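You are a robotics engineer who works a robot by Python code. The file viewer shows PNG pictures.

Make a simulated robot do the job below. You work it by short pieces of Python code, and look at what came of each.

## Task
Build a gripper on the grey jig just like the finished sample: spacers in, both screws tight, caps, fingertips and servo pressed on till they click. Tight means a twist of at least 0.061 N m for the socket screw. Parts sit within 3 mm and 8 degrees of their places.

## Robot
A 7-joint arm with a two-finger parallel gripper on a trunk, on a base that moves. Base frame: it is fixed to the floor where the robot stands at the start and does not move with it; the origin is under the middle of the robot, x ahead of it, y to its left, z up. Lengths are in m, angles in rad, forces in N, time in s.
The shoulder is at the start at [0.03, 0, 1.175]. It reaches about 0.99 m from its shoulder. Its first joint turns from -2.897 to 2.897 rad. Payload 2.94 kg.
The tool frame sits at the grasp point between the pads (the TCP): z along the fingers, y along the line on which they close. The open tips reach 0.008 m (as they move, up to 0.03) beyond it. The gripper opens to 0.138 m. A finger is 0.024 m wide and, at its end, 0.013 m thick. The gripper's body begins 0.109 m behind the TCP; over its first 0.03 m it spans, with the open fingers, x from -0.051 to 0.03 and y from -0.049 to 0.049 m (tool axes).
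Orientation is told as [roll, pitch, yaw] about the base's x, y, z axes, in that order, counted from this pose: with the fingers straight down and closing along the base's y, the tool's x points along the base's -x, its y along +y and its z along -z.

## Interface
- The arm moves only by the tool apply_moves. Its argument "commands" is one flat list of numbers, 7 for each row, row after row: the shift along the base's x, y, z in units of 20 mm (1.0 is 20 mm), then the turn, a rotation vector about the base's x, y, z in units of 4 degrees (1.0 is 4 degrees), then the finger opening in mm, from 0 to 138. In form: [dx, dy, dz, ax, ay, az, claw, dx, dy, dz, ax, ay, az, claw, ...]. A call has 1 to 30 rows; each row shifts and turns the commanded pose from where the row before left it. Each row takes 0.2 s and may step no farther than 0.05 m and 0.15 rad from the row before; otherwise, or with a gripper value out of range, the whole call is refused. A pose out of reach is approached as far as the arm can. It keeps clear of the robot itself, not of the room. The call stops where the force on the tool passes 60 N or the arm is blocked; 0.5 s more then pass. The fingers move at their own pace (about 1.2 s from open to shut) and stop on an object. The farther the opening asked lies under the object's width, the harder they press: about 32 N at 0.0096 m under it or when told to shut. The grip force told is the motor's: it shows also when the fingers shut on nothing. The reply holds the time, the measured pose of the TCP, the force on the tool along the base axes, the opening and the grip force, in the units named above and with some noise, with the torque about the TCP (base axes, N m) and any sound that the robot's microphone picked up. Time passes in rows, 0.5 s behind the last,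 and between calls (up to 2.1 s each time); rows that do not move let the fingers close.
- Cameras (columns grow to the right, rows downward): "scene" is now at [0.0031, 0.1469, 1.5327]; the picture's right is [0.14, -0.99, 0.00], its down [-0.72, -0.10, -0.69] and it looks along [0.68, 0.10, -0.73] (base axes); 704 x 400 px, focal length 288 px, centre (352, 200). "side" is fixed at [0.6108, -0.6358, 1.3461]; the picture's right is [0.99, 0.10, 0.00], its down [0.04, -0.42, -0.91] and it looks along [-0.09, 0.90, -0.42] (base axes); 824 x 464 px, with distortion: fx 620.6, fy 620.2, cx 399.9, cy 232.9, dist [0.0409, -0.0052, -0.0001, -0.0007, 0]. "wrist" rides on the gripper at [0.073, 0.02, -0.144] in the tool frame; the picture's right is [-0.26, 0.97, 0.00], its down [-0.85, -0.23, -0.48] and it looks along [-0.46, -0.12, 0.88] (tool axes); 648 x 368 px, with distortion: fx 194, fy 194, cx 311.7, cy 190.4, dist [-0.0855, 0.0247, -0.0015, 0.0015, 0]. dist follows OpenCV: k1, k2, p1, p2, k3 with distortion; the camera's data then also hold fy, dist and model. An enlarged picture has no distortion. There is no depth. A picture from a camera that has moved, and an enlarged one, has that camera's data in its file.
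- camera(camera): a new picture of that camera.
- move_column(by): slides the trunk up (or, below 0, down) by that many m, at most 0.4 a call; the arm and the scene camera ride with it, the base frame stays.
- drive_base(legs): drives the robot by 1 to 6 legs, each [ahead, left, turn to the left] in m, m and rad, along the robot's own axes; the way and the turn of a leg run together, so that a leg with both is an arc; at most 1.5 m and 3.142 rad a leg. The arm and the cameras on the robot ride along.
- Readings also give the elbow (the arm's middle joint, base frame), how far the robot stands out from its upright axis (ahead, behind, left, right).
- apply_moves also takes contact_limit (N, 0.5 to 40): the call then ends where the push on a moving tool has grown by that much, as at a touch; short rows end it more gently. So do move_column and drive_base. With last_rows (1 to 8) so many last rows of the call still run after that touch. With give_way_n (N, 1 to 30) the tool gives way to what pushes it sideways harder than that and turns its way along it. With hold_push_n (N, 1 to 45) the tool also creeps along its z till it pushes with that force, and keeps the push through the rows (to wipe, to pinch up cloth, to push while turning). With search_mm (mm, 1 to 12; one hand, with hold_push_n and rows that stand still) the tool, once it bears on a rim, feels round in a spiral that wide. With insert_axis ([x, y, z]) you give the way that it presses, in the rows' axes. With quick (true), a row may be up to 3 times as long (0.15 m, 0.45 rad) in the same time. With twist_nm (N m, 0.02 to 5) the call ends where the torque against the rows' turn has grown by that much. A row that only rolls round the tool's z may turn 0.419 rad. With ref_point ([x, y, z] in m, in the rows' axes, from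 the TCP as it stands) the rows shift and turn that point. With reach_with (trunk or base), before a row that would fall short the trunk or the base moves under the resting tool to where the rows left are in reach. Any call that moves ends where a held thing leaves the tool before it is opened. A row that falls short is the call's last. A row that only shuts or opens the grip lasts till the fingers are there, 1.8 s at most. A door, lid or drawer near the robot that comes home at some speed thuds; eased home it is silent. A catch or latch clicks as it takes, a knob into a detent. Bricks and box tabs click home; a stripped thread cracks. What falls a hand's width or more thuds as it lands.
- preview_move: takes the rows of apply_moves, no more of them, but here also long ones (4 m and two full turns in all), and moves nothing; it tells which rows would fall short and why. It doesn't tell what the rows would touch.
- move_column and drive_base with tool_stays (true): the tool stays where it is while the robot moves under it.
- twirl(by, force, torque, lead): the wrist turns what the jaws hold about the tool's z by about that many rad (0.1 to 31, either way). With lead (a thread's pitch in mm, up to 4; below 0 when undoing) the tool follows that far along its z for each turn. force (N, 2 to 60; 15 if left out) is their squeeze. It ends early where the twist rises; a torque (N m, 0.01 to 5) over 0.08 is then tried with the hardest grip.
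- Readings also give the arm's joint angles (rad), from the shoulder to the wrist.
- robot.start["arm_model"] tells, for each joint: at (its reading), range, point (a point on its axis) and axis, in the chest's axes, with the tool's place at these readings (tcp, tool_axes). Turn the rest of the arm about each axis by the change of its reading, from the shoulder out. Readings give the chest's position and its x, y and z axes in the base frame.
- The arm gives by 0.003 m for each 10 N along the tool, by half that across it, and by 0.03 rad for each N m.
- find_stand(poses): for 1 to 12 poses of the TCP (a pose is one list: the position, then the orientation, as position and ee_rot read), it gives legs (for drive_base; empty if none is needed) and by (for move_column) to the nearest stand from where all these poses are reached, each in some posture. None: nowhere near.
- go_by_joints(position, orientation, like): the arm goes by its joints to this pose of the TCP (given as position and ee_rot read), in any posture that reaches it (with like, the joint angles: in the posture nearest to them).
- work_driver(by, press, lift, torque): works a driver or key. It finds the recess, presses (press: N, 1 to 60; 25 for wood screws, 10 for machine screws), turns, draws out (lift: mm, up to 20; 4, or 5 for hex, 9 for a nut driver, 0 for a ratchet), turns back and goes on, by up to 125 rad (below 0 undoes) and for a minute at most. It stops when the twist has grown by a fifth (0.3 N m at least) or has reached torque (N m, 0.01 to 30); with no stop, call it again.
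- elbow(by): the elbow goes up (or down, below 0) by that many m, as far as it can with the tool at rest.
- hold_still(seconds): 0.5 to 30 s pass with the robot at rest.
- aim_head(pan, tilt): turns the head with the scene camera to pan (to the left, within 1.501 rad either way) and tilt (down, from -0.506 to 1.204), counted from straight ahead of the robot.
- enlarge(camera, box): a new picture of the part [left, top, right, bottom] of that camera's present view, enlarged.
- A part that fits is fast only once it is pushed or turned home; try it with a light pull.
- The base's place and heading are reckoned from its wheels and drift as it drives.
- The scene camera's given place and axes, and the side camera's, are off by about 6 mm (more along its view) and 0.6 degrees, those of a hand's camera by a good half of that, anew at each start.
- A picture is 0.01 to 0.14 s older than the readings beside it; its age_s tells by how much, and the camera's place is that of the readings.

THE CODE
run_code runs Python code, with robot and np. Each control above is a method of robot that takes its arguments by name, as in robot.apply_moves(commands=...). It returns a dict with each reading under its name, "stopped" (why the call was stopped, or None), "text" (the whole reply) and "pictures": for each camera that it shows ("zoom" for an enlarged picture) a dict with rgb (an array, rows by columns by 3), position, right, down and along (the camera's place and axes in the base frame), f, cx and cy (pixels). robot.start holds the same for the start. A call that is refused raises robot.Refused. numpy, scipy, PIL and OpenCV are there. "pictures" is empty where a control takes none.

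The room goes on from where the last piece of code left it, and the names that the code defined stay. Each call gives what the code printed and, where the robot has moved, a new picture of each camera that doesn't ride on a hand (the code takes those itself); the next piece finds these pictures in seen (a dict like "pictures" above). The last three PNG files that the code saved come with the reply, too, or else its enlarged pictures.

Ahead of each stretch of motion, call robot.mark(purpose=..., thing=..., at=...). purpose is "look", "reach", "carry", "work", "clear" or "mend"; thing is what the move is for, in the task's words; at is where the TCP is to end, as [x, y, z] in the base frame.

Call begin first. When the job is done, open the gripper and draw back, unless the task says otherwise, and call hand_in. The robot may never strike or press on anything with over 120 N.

Request:
begin()

```text
The code runs in /workdir/runs/start0.
t: 0.0
position: [0.3191, -0.1466, 1.0487]
ee_rot: [0.0, 0.0, 0.001]
force: [-0.4, -0.1, 0.3]
wrist_torque: [0.0, 0.0, 0.02]
gripper_width: 0.1378
grasp_force: 0.0
joint angles: [0.328, 0.031, -0.143, 2.292, 0.007, 0.82, -0.476]
elbow: [0.0716, -0.0193, 1.5357]
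trunk travel left (down, up): [-0.395, 0.058]
robot x, y, heading: [0.0026, 0.0016, -0.003]
stands out: [0.371, 0.283, 0.283, 0.283]
chest position: [0.0004, -0.0011, 1.1743]
chest axes: [[1.0, 0.0, 0.0], [0.0, 1.0, 0.0], [0.0, 0.0, 1.0]]
head pan, tilt: [0.143, 0.813]
at 0 s; pictures: scene, side
```

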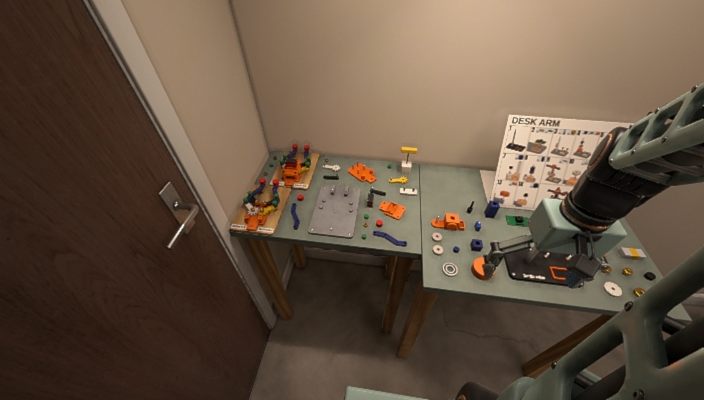

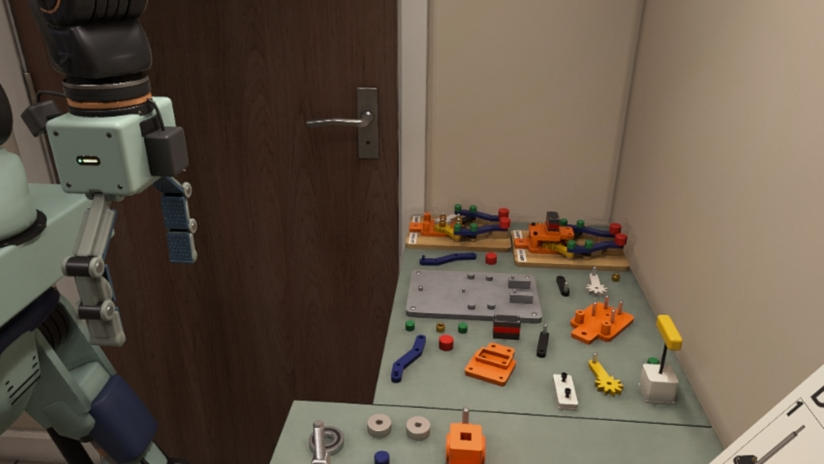

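```python
from PIL import Image
import cv2, json
print(robot.start.keys())
print(robot.start['arm_model'])
def save(p,name): Image.fromarray(p['rgb']).save(name)
def zoom(cam,box,name=None):
    r=robot.enlarge(camera=cam,box=box); p=r['pictures']['zoom']
    if name: save(p,name)
    return p
for c,p in robot.start['pictures'].items(): print(c,{k:v for k,v in p.items() if k!='rgb'})
a=zoom('scene',[220,130,430,260],'a.png')
b=zoom('side',[380,190,700,420],'b.png')
print(a['rgb'].shape,{k:v for k,v in a.items() if k!='rgb'})
print(b['rgb'].shape,{k:v for k,v in b.items() if k!='rgb'})
```

```text
dict_keys(['stopped', 'text', 't', 'position', 'ee_rot', 'force', 'wrist_torque', 'gripper_width', 'grasp_force', 'joint angles', 'elbow', 'trunk travel left (down, up)', 'robot x, y, heading', 'stands out', 'chest position', 'chest axes', 'head pan, tilt', 'pictures', 'arm_model'])
{'at': [0.32847, 0.03107, -0.14364, 2.29127, 0.00611, 0.81961, -0.47613], 'range': [[-2.86234, 2.86234], [-1.46608, 2.05949], [-2.56563, 2.56563], [0.03491, 2.56563], [-2.86234, 2.86234], [-2.00713, 2.00713], [-3.00197, 3.00197]], 'point': [[0.03, 0.0, -0.14], [0.03, 0.0, 0.0], [0.0332, -0.0011, 0.1079], [0.071, -0.0192, 0.3588], [0.1646, -0.0672, 0.3073], [0.3192, -0.1469, 0.1449], [0.3192, -0.1469, 0.0749]], 'axis': [[0.0, 0.0, -1.0], [0.3226, 0.9465, 0.0], [0.0294, -0.01, 0.9995], [0.4547, 0.8907, -0.0044], [0.6495, -0.335, -0.6826], [0.4584, 0.8888, 0.0], [0.0, 0.0001, -1.0]], 'slides': [False, False, False, False, False, False, False], 'tcp': [0.3192, -0.1469, -0.1271], 'tool_axes': [[-1.0, 0.0, 0.0], [0.0, 1.0, 0.0001], [0.0, 0.0001, -1.0]]}
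scene {'position': array([0.0031, 0.1469, 1.5327]), 'right': array([ 0.1419, -0.9899,  0.    ]), 'down': array([-0.7195, -0.1031, -0.6868]), 'along': array([ 0.6799,  0.0974, -0.7268]), 'f': 288.3, 'cx': 352.0, 'cy': 200.0, 'age_s': 0.084}
wrist {'position': array([ 0.2467, -0.1277,  1.1924]), 'right': array([2.606e-01, 9.655e-01, 7.000e-04]), 'down': array([ 0.849 , -0.2294,  0.4761]), 'along': array([ 0.4598, -0.1235, -0.8794]), 'f': 194.0, 'cx': 311.7, 'cy': 190.4, 'fy': 194.0, 'dist': array([-0.0855,  0.0247, -0.0015,  0.0015,  0.    ]), 'model': 'radial', 'age_s': 0.104}
side {'position': array([ 0.6108, -0.6358,  1.3461]), 'right': array([0.995 , 0.0994, 0.    ]), 'down': array([ 0.0415, -0.4157, -0.9086]), 'along': array([-0.0903,  0.9041, -0.4177]), 'f': 620.6, 'cx': 399.9, 'cy': 232.9, 'fy': 620.2, 'dist': array([ 0.0409, -0.0052, -0.0001, -0.0007,  0.    ]), 'model': 'radial', 'age_s': 0.095}
(400, 704, 3) {'position': array([0.0031, 0.1469, 1.5327]), 'right': array([ 0.1419, -0.9899,  0.    ]), 'down': array([-0.7195, -0.1031, -0.6868]), 'along': array([ 0.6799,  0.0974, -0.7268]), 'f': 887.0, 'cx': 435.1, 'cy': 215.4, 'age_s': 0.084}
(460, 824, 3) {'position': array([ 0.6108, -0.6358,  1.3461]), 'right': array([0.995 , 0.0994, 0.    ]), 'down': array([ 0.0415, -0.4157, -0.9086]), 'along': array([-0.0903,  0.9041, -0.4177]), 'f': 1243.9, 'cx': 133.6, 'cy': 85.9, 'age_s': 0.095}
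at 0 s; pictures: a.png, b.png
```

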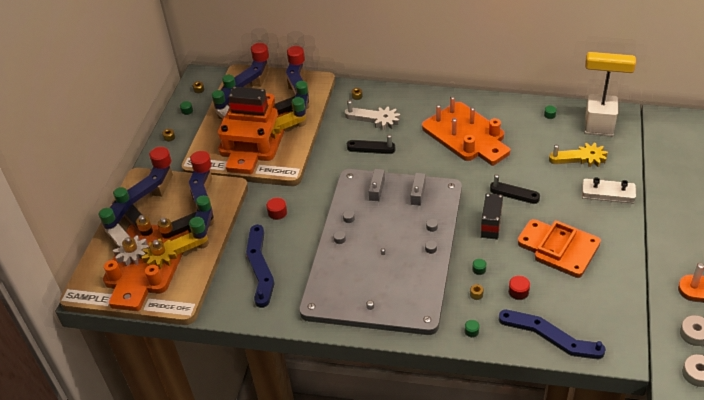

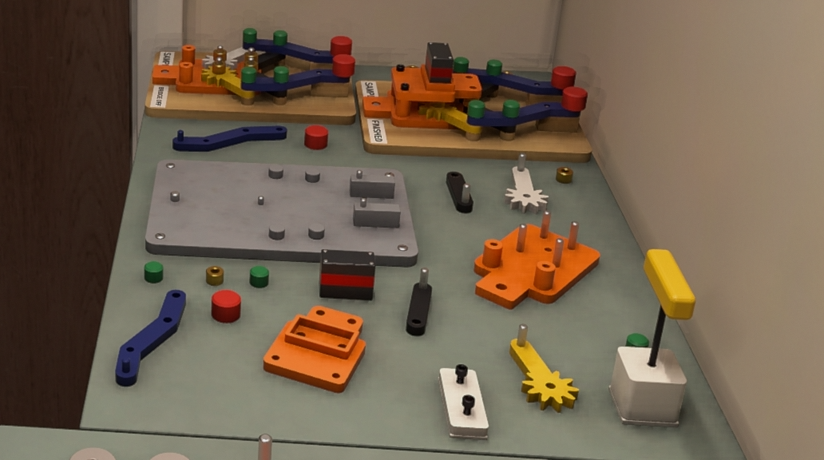

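```python
a=zoom('scene',[225,165,310,235],'a.png')
b=zoom('scene',[260,135,345,195],'b.png')
c=zoom('side',[395,190,535,270],'c.png')
```

```text
at 0 s; pictures: a.png, b.png, c.png
```

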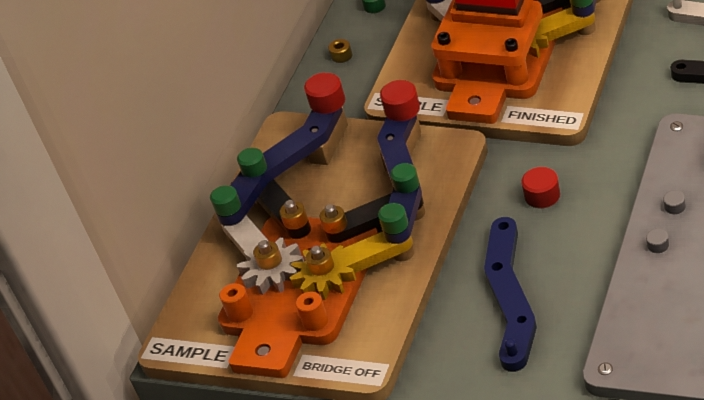

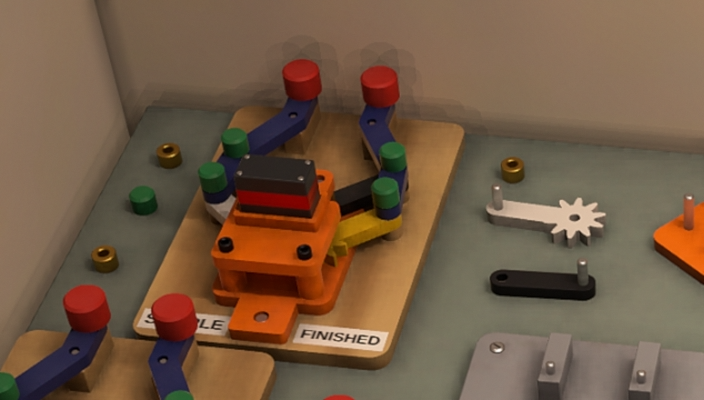

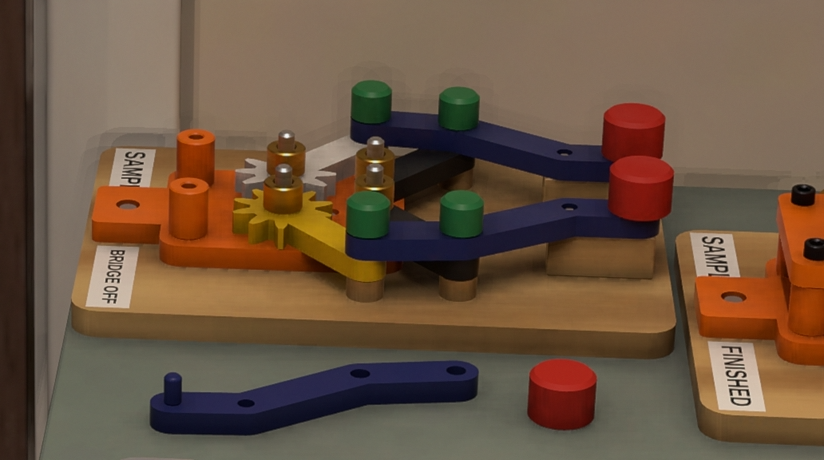

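```python
a=zoom('side',[500,195,640,275],'a.png')
b=zoom('side',[400,255,550,335],'b.png')
c=zoom('side',[535,260,675,350],'c.png')
```

```text
at 0 s; pictures: a.png, b.png, c.png
```

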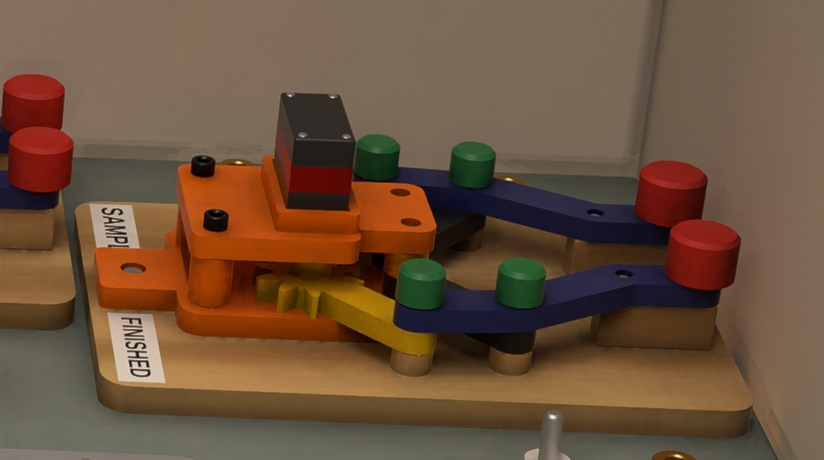

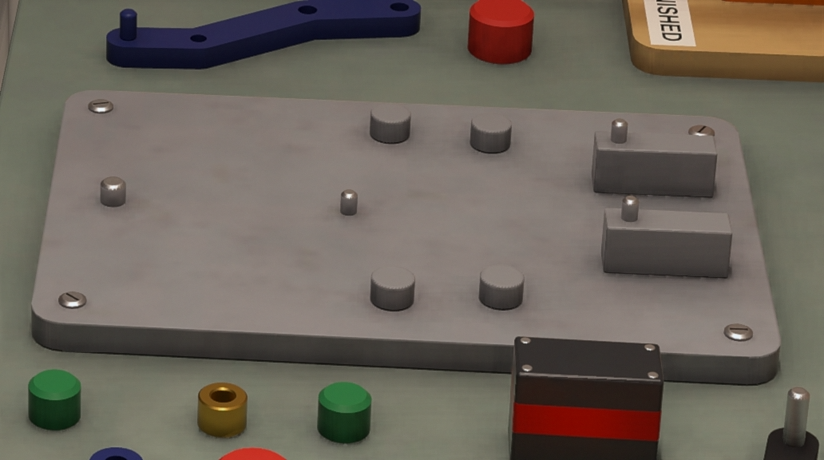

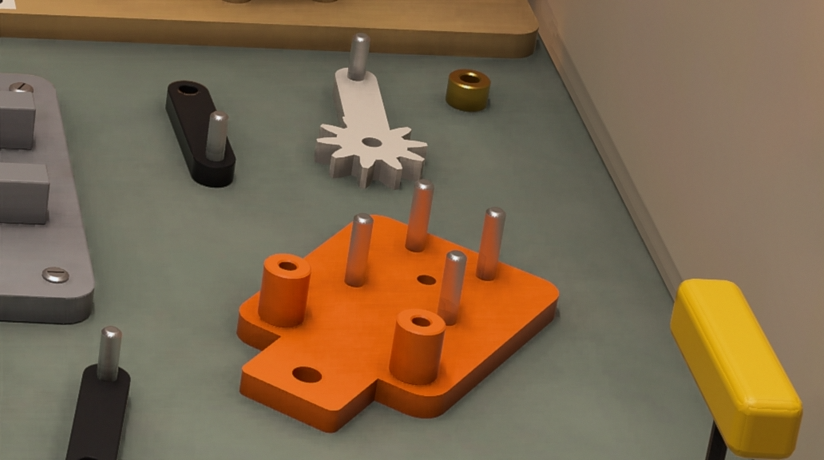

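```python
a=zoom('side',[380,305,530,390],'a.png')
b=zoom('side',[455,305,595,415],'b.png')
c=zoom('side',[545,305,695,415],'c.png')
```

```text
at 0 s; pictures: a.png, b.png, c.png
```

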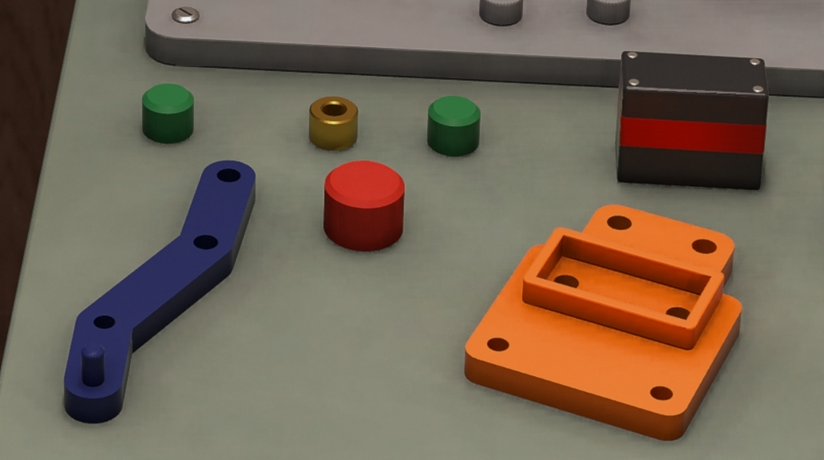

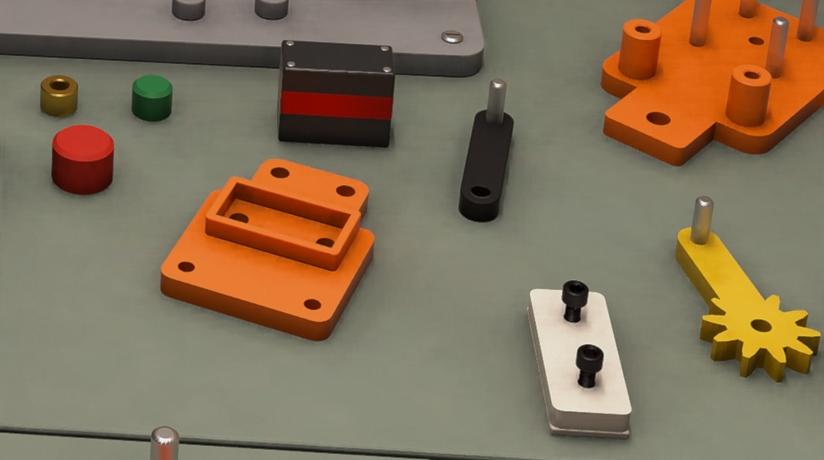

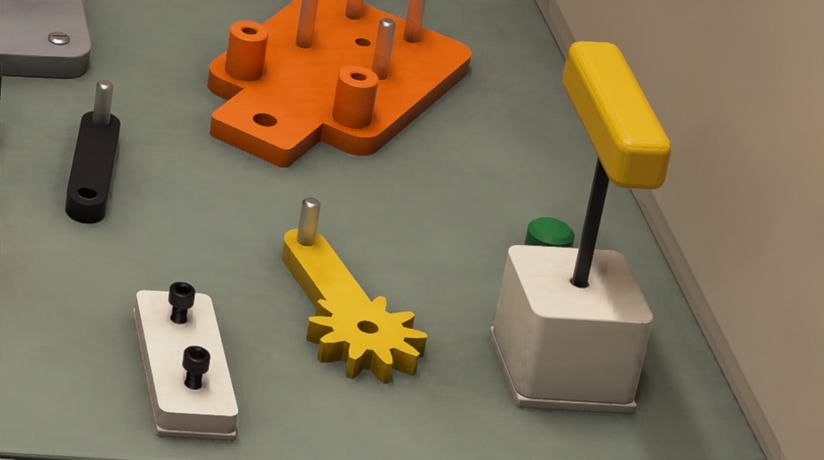

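```python
a=zoom('scene',[315,135,432,200],'a.png')
b=zoom('scene',[315,185,432,251],'b.png')
c=zoom('scene',[490,105,640,215],'c.png')
```

```text
at 0 s; pictures: a.png, b.png, c.png
```

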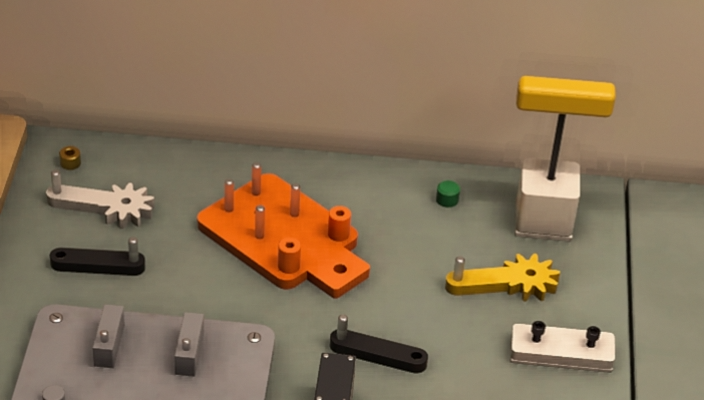

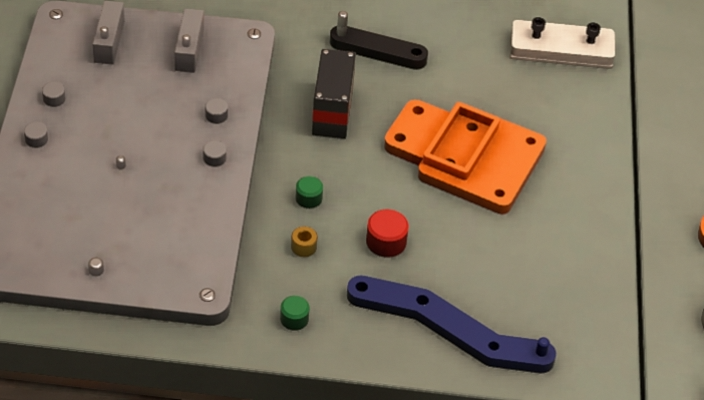

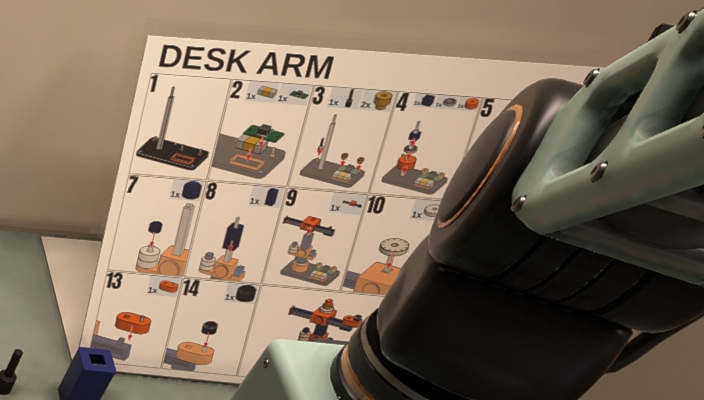

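```python
np.set_printoptions(precision=4,suppress=True,linewidth=160)
def cam_of(p): return {k:(np.array(v) if isinstance(v,(list,np.ndarray)) else v) for k,v in p.items() if k!='rgb'}
def ray(p,u,v):
    x=(u-p['cx'])/p['f']; y=(v-p['cy'])/p.get('fy',p['f'])
    if 'dist' in p and p['dist'] is not None:
        pt=cv2.undistortPoints(np.array([[[x,y]]],float),np.eye(3),np.array(p['dist'],float))[0,0]; x,y=pt
    d=p['along']+x*p['right']+y*p['down']
    return np.array(p['position'],float),d/np.linalg.norm(d)
def tri(rays):
    A=np.zeros((3,3));b=np.zeros(3)
    for o,d in rays:
        M=np.eye(3)-np.outer(d,d);A+=M;b+=M@o
    X=np.linalg.solve(A,b)
    return X,[float(np.linalg.norm(np.cross(X-o,d))) for o,d in rays]
def onz(p,u,v,z):
    o,d=ray(p,u,v); return o+d*(z-o[2])/d[2]
def proj(p,X):
    X=np.atleast_2d(X)-p['position']
    c=np.stack([X@p['right'],X@p['down'],X@p['along']],1)
    x=c[:,0]/c[:,2];y=c[:,1]/c[:,2]
    if 'dist' in p and p['dist'] is not None:
        k1,k2,p1,p2,k3=p['dist'];r2=x*x+y*y;s=1+k1*r2+k2*r2**2+k3*r2**3
        x,y=x*s+2*p1*x*y+p2*(r2+2*x*x),y*s+p1*(r2+2*y*y)+2*p2*x*y
    return np.stack([x*p['f']+p['cx'],y*p.get('fy',p['f'])+p['cy']],1)
S1=zoom('scene',[220,130,430,260]); D1=zoom('side',[380,190,700,420])
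pts={'jig_scr_NL':((311,306),(170,165)),'jig_scr_NR':((428,319),(159,237)),'jig_scr_FL':((350,177),(394,176)),'jig_scr_FR':((451,185),(402,248)),
'jigpin1':((370,302),(175,193)),'jigpin2':((383,250),(261,198)),'baseHole':((494,150),(501,286)),'yelhole':((593,153),(549,387)),'whitehole':((386,116),(526,195)),
'redR':((519,283),(226,299)),'redL':((276,205),(316,131)),'key':((610,58),(669,273)),'samp1hole':((128,297),(168,72)),'samp2hole':((241,161),(376,104))}
for k,(a,b) in pts.items():
    X,e=tri([ray(S1,*a),ray(D1,*b)]);print(k,X,np.round(e,4))
```

```text
jig_scr_NL [0.5418 0.3544 0.8078] [0.0045 0.0045]
jig_scr_NR [0.5421 0.2326 0.8071] [0.0038 0.0038]
jig_scr_FL [0.741  0.356  0.8043] [0.0067 0.0067]
jig_scr_FR [0.738  0.2344 0.8071] [0.004 0.004]
jigpin1 [0.5506 0.2939 0.8137] [0.0042 0.0042]
jigpin2 [0.624  0.294  0.8123] [0.0047 0.0047]
baseHole [0.8089 0.1907 0.8043] [0.0043 0.0043]
yelhole [0.8214 0.0711 0.8034] [0.0042 0.0042]
whitehole [0.8528 0.3325 0.8057] [0.0052 0.0052]
redR [0.5995 0.1446 0.8104] [0.0038 0.0038]
redL [0.6748 0.427  0.8116] [0.0052 0.0052]
key [0.8812 0.0648 0.9025] [0.0047 0.0047]
samp1hole [0.5245 0.5435 0.8135] [0.0065 0.0065]
samp2hole [0.7355 0.4855 0.8153] [0.0047 0.0047]
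at 0 s; pictures: 016_zoom.png, 017_zoom.png
```

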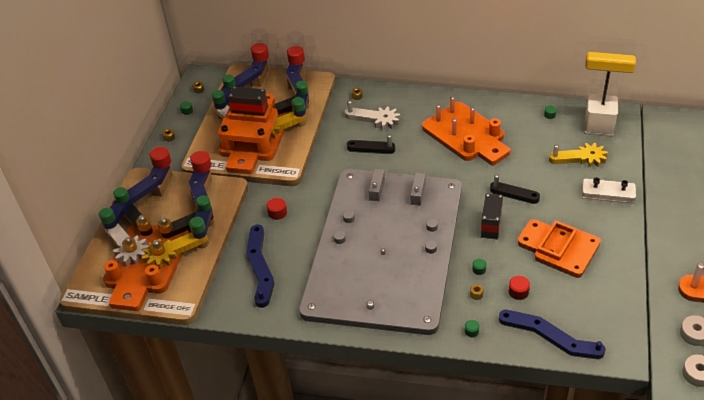

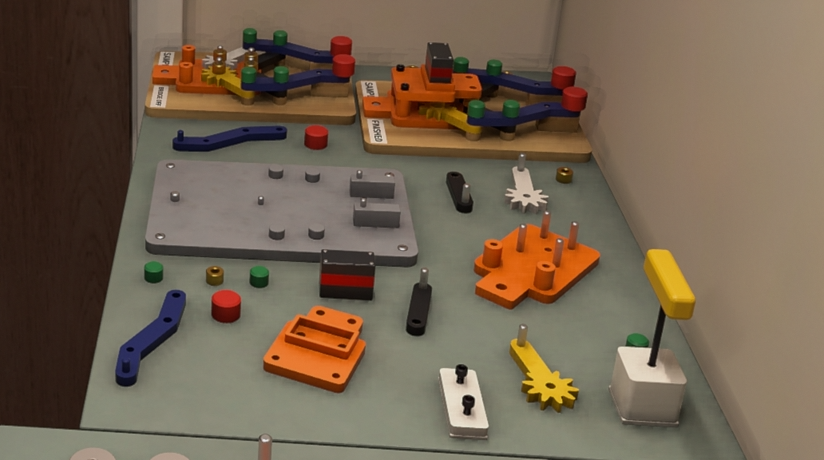

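```python
w=robot.camera(camera='wrist')['pictures']['wrist']; save(w,'a.png')
b=zoom('side',[0,80,330,360],'b.png')
c=zoom('scene',[140,150,460,400],'c.png')
for k,(a,b) in {'spacerL1':((169,134),None),'capL':((186,107),None),'spacerL2':((198,87),None),'spacerF':((357,93),None),'capF':((550,112),None),'tblNL':((58,313),None),'tblFL':((183,64),None),'tblFR':((642,104),None),'tblNR':((646,377),None)}.items():
    print(k,onz(S1,*a,0.80))
for k,a in {'tblNL':(140,160),'tblNR':(82,424),'tblFR':(742,455),'tblFL':(556,70)}.items(): print(k,onz(D1,*a,0.797))
```

```text
spacerL1 [0.7795 0.5927 0.8   ]
capL [0.8328 0.5891 0.8   ]
spacerL2 [0.8745 0.5871 0.8   ]
spacerF [0.8919 0.3774 0.8   ]
capF [0.8892 0.1256 0.8   ]
tblNL [0.4966 0.6098 0.8   ]
tblFL [0.9195 0.6233 0.8   ]
tblFR [0.922 0.009 0.8  ]
tblNR [0.5041 0.0121 0.8   ]
tblNL [0.5145 0.3881 0.797 ]
tblNR [0.5114 0.0144 0.797 ]
tblFR [0.9373 0.0268 0.797 ]
tblFL [0.9449 0.6395 0.797 ]
at 0 s; pictures: a.png, b.png, c.png
```

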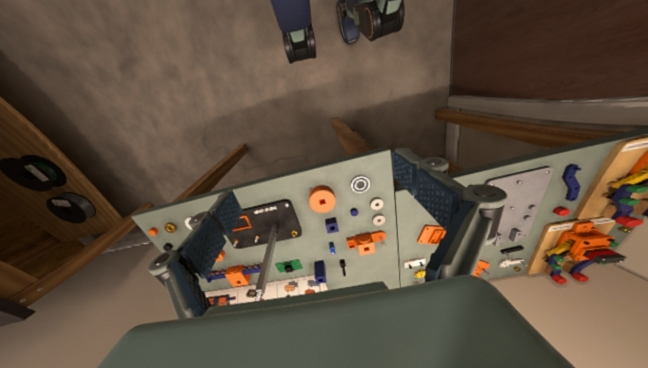

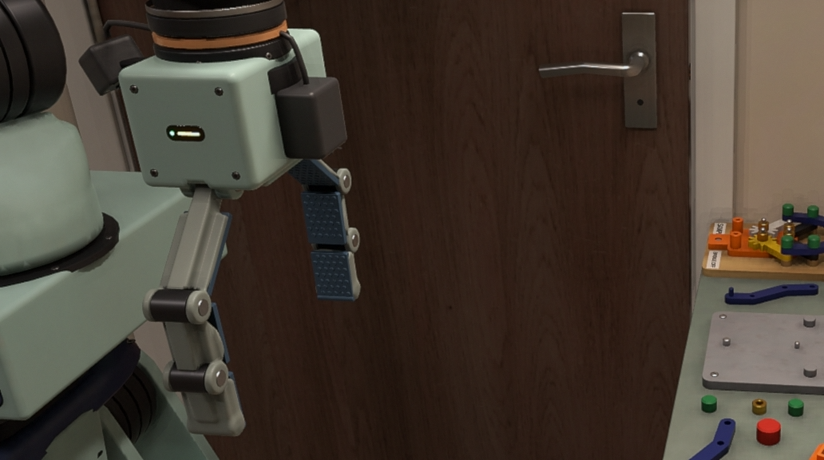

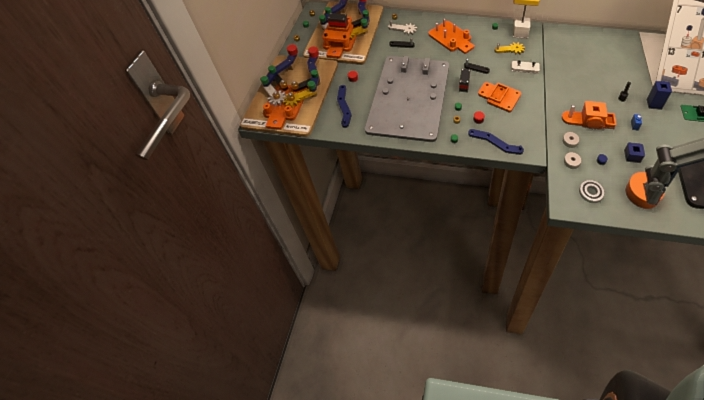

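```python
W0=w
a=zoom('wrist',[200,0,520,180],'a.png')
C1=zoom('scene',[140,150,460,400])
# floor points
for k,uv in {'legL':(325,268),'legR':(490,291),'leg2':(516,331),'wallcorner':(305,287),'doorbottom':(272,395),'legFL':(352,187),'legFR':(495,203)}.items(): print(k,onz(C1,*uv,0.0))
for k,uv in {'t2corner':(549,226),'t2edge':(700,243)}.items(): print(k,onz(C1,*uv,0.79))
Ds=robot.start['pictures']['side'];Ss=robot.start['pictures']['scene']
print('handle tip',tri([ray(Ss,168,247),ray(Ds,307,124)]))
print('handle root',tri([ray(Ss,194,208),ray(Ds,362,123)]))
for poses in ([[0.881,0.065,0.90,0,0,0]],[[0.881,0.065,0.90,0,0,0],[0.875,0.587,0.83,0,-0.26,0],[0.55,0.15,0.83,0,0,0],[0.55,0.3,0.95,0,0,0]]):
    print(robot.find_stand(poses=poses)['text'])
```

```text
legL [0.5401 0.5913 0.    ]
legR [0.5443 0.0477 0.    ]
leg2 [ 0.4393 -0.0371  0.    ]
wallcorner [0.4724 0.6364 0.    ]
doorbottom [0.1803 0.6304 0.    ]
legFL [0.8461 0.5829 0.    ]
legFR [0.8561 0.0485 0.    ]
t2corner [0.3863 0.0057 0.79  ]
t2edge [ 0.3915 -0.2418  0.79  ]
handle tip (array([0.2962, 0.5879, 1.0157]), [0.002063667308422182, 0.002063667308422223])
handle root (array([0.4087, 0.5892, 1.019 ]), [0.0038724503873544206, 0.0038724503873544935])
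legs: [[0.3, 0.3, 0.0]]
by: 0.0
legs: [[0.3, 0.3, 0.0]]
by: -0.2
at 0 s; pictures: scene, side, a.png
```

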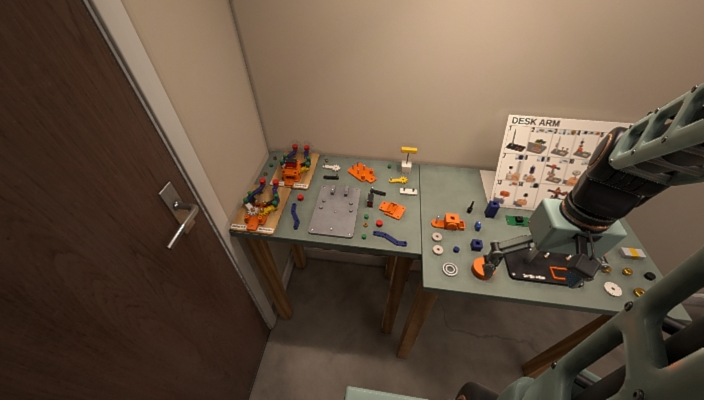

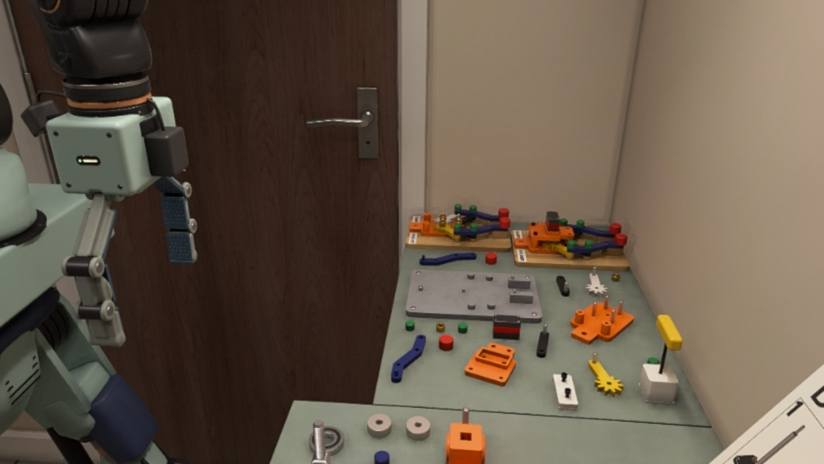

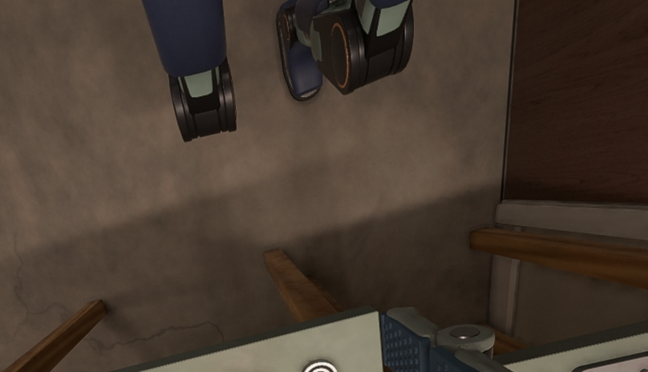

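```python
print('chest corner',tri([ray(Ss,347,388),ray(Ds,88,192)]))
print('foot',onz(W0,338,42,0.02))
for z in (0.3,0.4,0.5): print('knees',z,onz(W0,298,58,z),onz(W0,378,38,z))
from scipy.spatial.transform import Rotation as Rot
from scipy.optimize import least_squares
AM=robot.start['arm_model']
R0=np.diag([-1.,1,-1])
def Rrpy(rpy): return Rot.from_euler('xyz',rpy).as_matrix()@R0
def rpyR(R): return Rot.from_matrix(R@R0.T).as_euler('xyz')
def fk(q):
    R=np.eye(3);t=np.zeros(3);P=[]
    for i in range(7):
        p=np.array(AM['point'][i]);a=np.array(AM['axis'][i]);a=a/np.linalg.norm(a)
        P.append(R@p+t)
        Ri=Rot.from_rotvec(a*(q[i]-AM['at'][i])).as_matrix()
        t=R@(p-Ri@p)+t;R=R@Ri
    return R@np.array(AM['tcp'])+t,R@np.array(AM['tool_axes']).T,np.array(P)
for q4 in (0.035,0.1,0.2,0.3,0.4,0.5,0.6,0.8):
    q=np.array(AM['at']);q[3]=q4
    _,_,P=fk(q);print(q4,np.linalg.norm(P[5]-P[1]))
a=zoom('side',[0,150,400,464],'a.png')
```

```text
chest corner (array([0.0872, 0.163 , 1.0244]), [0.007352952855661672, 0.007352952855661696])
foot [0.0781 0.0541 0.02  ]
knees 0.3 [ 0.1298 -0.1518  0.3   ] [0.1433 0.1611 0.3   ]
knees 0.4 [ 0.1429 -0.1491  0.4   ] [0.1549 0.1288 0.4   ]
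knees 0.5 [ 0.156  -0.1464  0.5   ] [0.1665 0.0964 0.5   ]
0.035 0.7111061136928187
0.1 0.7125484263662778
0.2 0.7132978687913981
0.3 0.712264787708114
0.4 0.7094517668074442
0.5 0.7048658413780524
0.6 0.6985184808394658
0.8 0.6806073210423942
at 0 s; pictures: a.png
```

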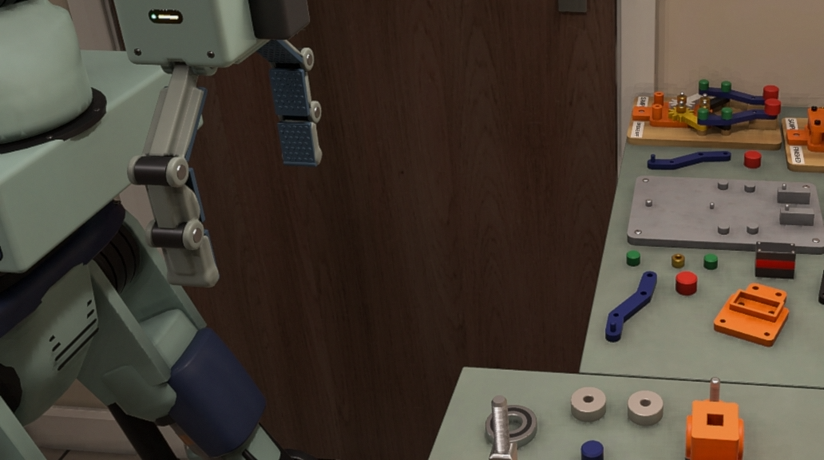

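```python
import time, pickle
t0=time.time()
SIZE={'scene':(704,400),'side':(824,464),'wrist':(648,368)}
def mosaic(cam,box,k=6):
    W,H=SIZE[cam];tw,th=W/k,H/k
    nx=max(1,int(np.ceil((box[2]-box[0]-tw)/(tw*0.9)-1e-6))+1);ny=max(1,int(np.ceil((box[3]-box[1]-th)/(th*0.9)-1e-6))+1)
    xs=np.linspace(box[0],box[2]-tw,nx) if nx>1 else [(box[0]+box[2]-tw)/2]
    ys=np.linspace(box[1],box[3]-th,ny) if ny>1 else [(box[1]+box[3]-th)/2]
    T=[]
    for y in ys:
        for x in xs:
            x=min(max(x,0),W-tw);y=min(max(y,0),H-th)
            T.append(robot.enlarge(camera=cam,box=[float(x),float(y),float(x+tw),float(y+th)])['pictures']['zoom'])
    if len(T)==1: return T[0]
    f=np.mean([t['f'] for t in T])
    x0=min(-t['cx']/t['f'] for t in T);y0=min(-t['cy']/t['f'] for t in T)
    x1=max((t['rgb'].shape[1]-t['cx'])/t['f'] for t in T);y1=max((t['rgb'].shape[0]-t['cy'])/t['f'] for t in T)
    cx,cy=-x0*f,-y0*f;w,h=int((x1-x0)*f),int((y1-y0)*f)
    acc=np.zeros((h,w,3),np.float32);wt=np.zeros((h,w),np.float32)
    for t in T:
        s=f/t['f'];hh,ww=t['rgb'].shape[:2]
        # pixel centres at +0.5
        M=np.array([[s,0,cx-s*t['cx']+0.5*s-0.5],[0,s,cy-s*t['cy']+0.5*s-0.5]])
        m=np.minimum.outer(np.minimum(np.arange(hh),hh-1-np.arange(hh)),np.minimum(np.arange(ww),ww-1-np.arange(ww))).astype(np.float32)
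        m=np.clip(m-1,0,20)**2
        mw=cv2.warpAffine(m,M,(w,h));acc+=cv2.warpAffine(t['rgb'].astype(np.float32),M,(w,h),flags=cv2.INTER_CUBIC)*mw[...,None];wt+=mw
    P={k_:np.mean([t[k_] for t in T],0) for k_ in ('position','right','down','along')}
    P.update(f=f,cx=cx,cy=cy,rgb=np.clip(acc/np.maximum(wt,1e-6)[...,None],0,255).astype(np.uint8))
    return P
MD0=mosaic('side',[380,190,700,420]);print(time.time()-t0,MD0['rgb'].shape,MD0['f'])
MS0=mosaic('scene',[222,135,428,255]);print(time.time()-t0,MS0['rgb'].shape,MS0['f'])
save(MD0,'a.png');save(MS0,'b.png')
```

```text
16.477550506591797 (1366, 1903, 3) 3695.6499999999996
20.13737440109253 (719, 1235, 3) 1728.7
at 0 s; pictures: a.png, b.png
```

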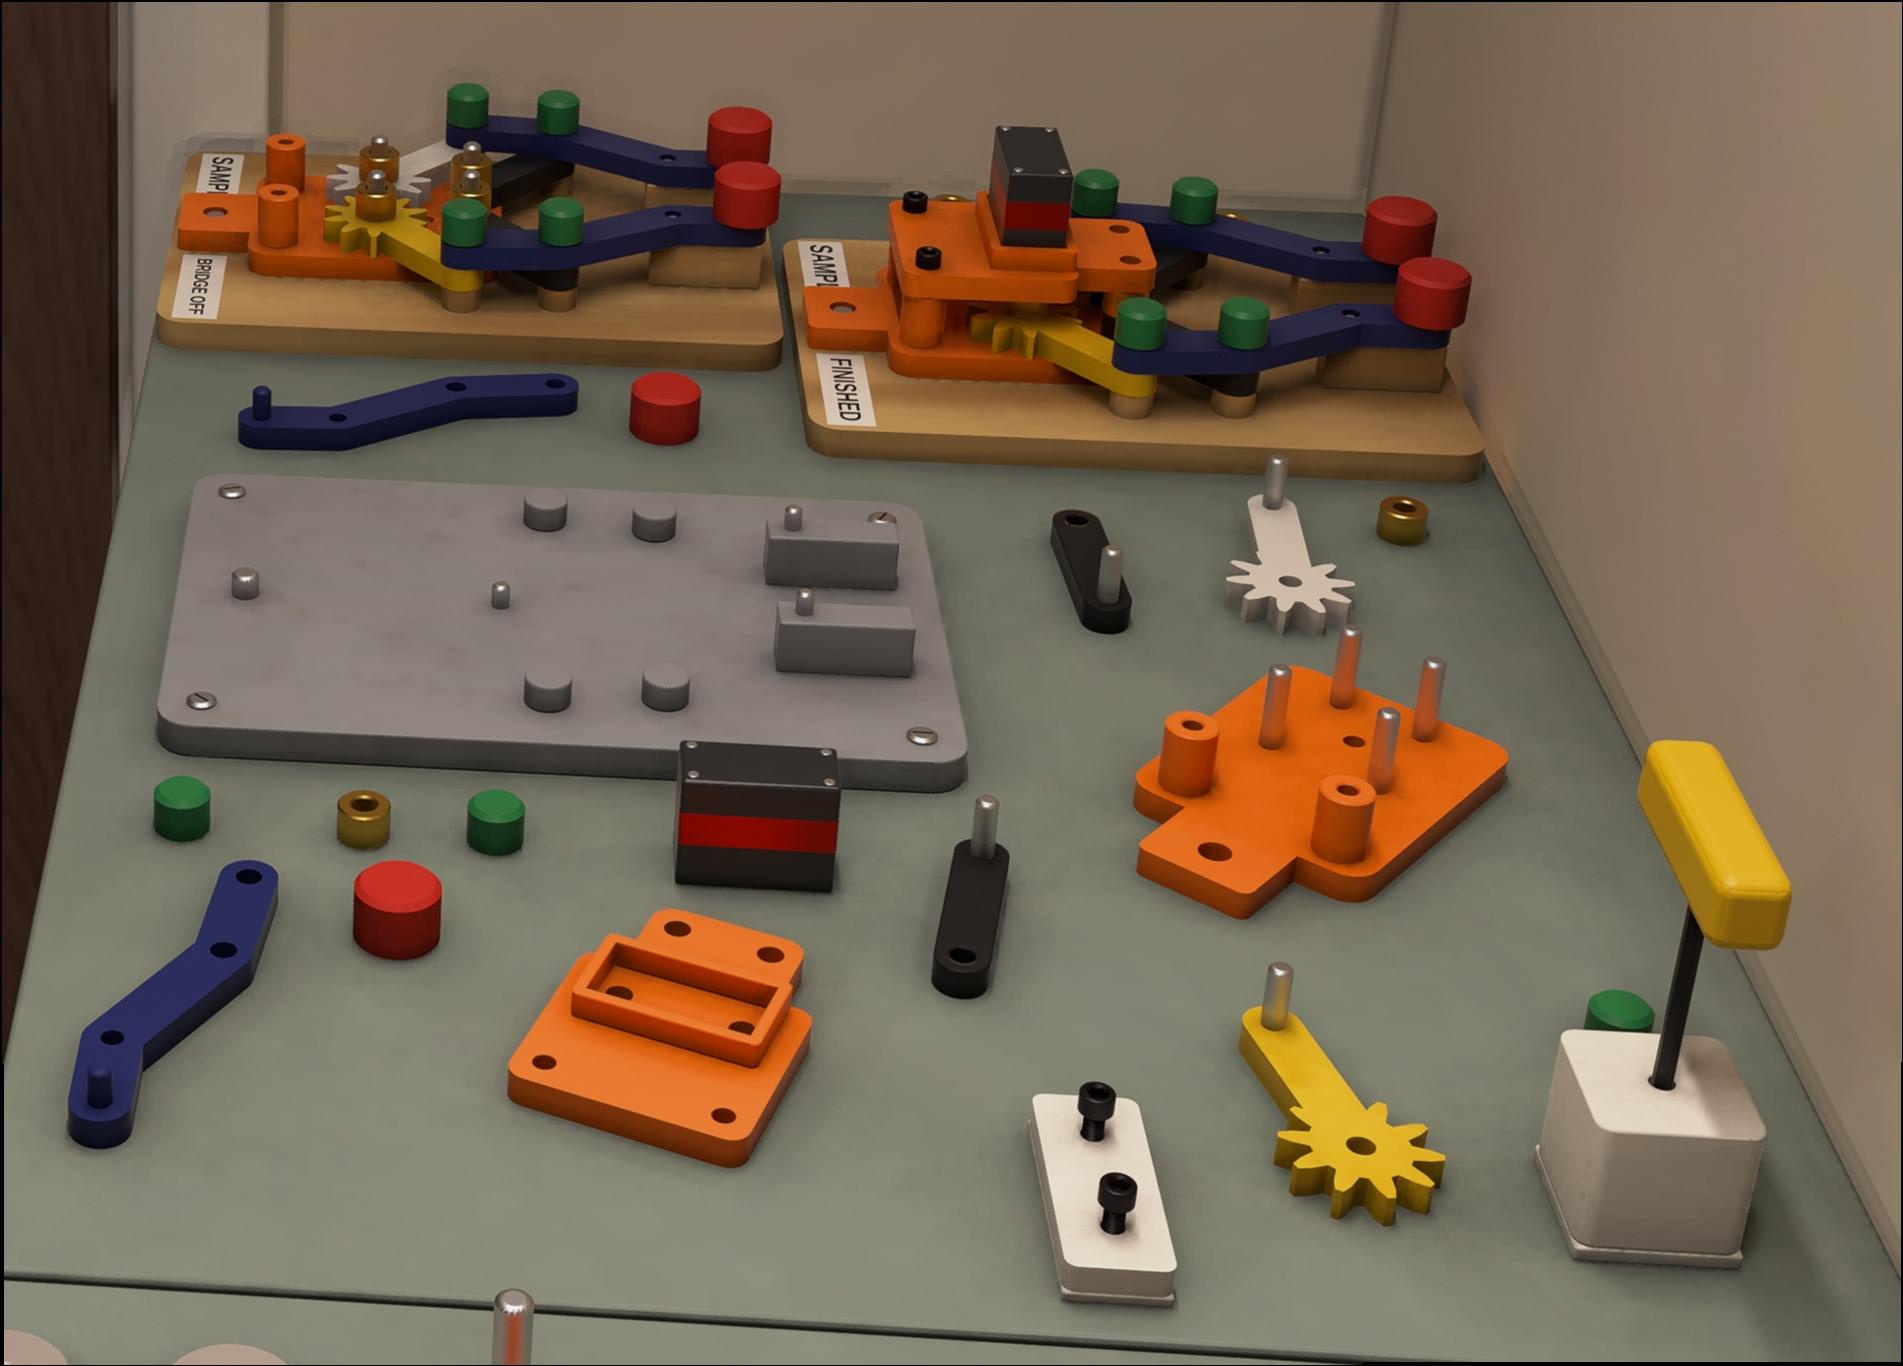

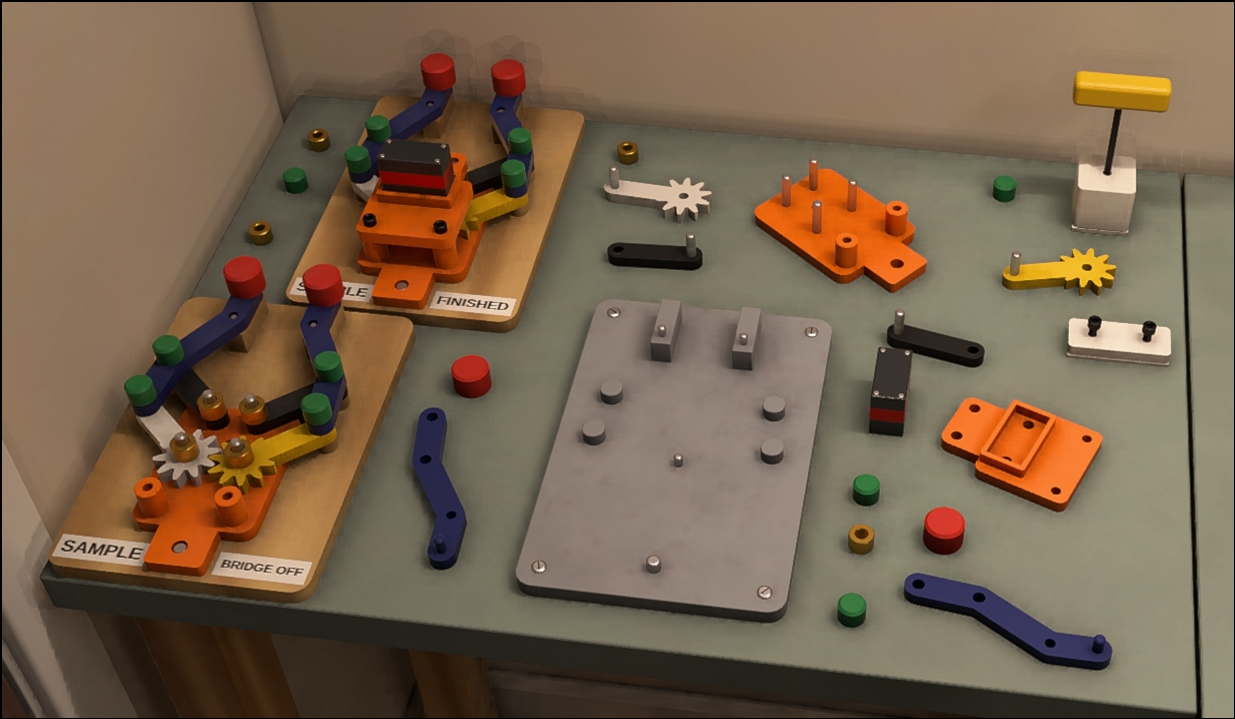

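```python
print(tri([ray(Ss,422,287),ray(Ds,293,402)]))
robot.mark(purpose='reach',thing='base plate',at=[0.53,0.133,1.049])
r=robot.drive_base(legs=[[0.207,0.279,0.0]])
print(r['text'])
```

```text
(array([0.4005, 0.0097, 0.7904]), [0.0023244416201413528, 0.002324441620141473])
t: 3.1
position: [0.5249, 0.1325, 1.0489]
ee_rot: [0.0, 0.0, 0.001]
force: [-0.3, 0.0, -0.3]
wrist_torque: [-0.01, -0.02, -0.01]
gripper_width: 0.1378
grasp_force: 0.1
joint angles: [0.328, 0.031, -0.143, 2.292, 0.005, 0.82, -0.475]
elbow: [0.2788, 0.2593, 1.5326]
trunk travel left (down, up): [-0.395, 0.058]
robot x, y, heading: [0.2055, 0.2797, -0.002]
stands out: [0.371, 0.283, 0.283, 0.283]
chest position: [0.2051, 0.278, 1.1751]
chest axes: [[1.0, 0.0005, 0.0004], [-0.0005, 1.0, 0.0004], [-0.0004, -0.0004, 1.0]]
head pan, tilt: [0.143, 0.813]
at 3 s; pictures: scene, side
```

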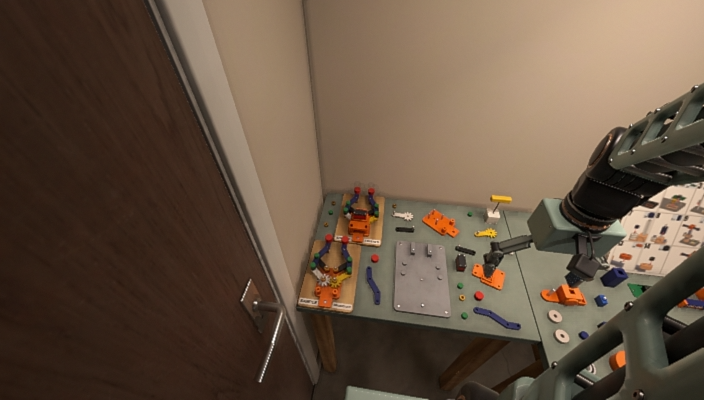

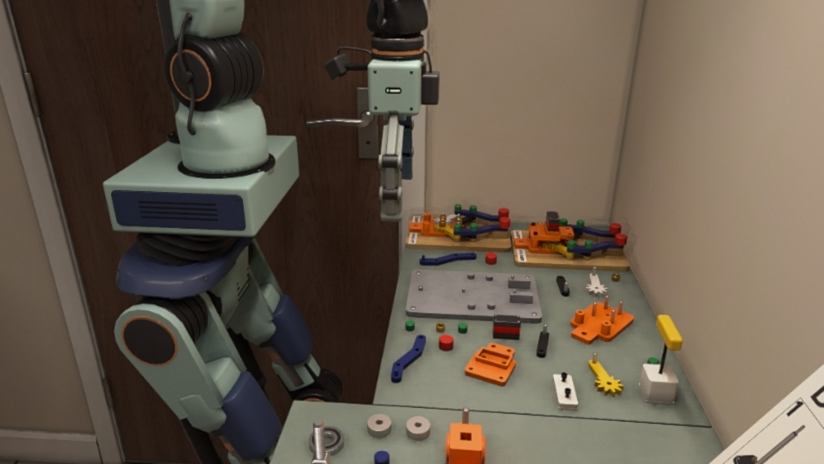

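```python
last=r
MS1=mosaic('scene',[295,180,535,340]);save(MS1,'a.png')
w=robot.camera(camera='wrist')['pictures']['wrist'];save(w,'b.png');W1=w
print(cam_of(MS1));print(cam_of(w))
MH1=mosaic('side',[320,20,450,225]);save(MH1,'c.png')
```

```text
{'position': array([0.2087, 0.4257, 1.5328]), 'right': array([ 0.1423, -0.9898, -0.0004]), 'down': array([-0.7192, -0.1032, -0.6872]), 'along': array([ 0.6801,  0.0981, -0.7265]), 'f': np.float64(1728.9777777777779), 'cx': np.float64(342.15497065874814), 'cy': np.float64(119.9262036072866)}
{'position': array([0.4527, 0.1518, 1.1928]), 'right': array([0.262 , 0.9651, 0.0014]), 'down': array([ 0.8483, -0.231 ,  0.4765]), 'along': array([ 0.4602, -0.1236, -0.8791]), 'f': 194.0, 'cx': 311.7, 'cy': 190.4, 'fy': 194.0, 'dist': array([-0.0855,  0.0247, -0.0015,  0.0015,  0.    ]), 'model': 'radial', 'age_s': 0.1}
at 3 s; pictures: a.png, b.png, c.png
```

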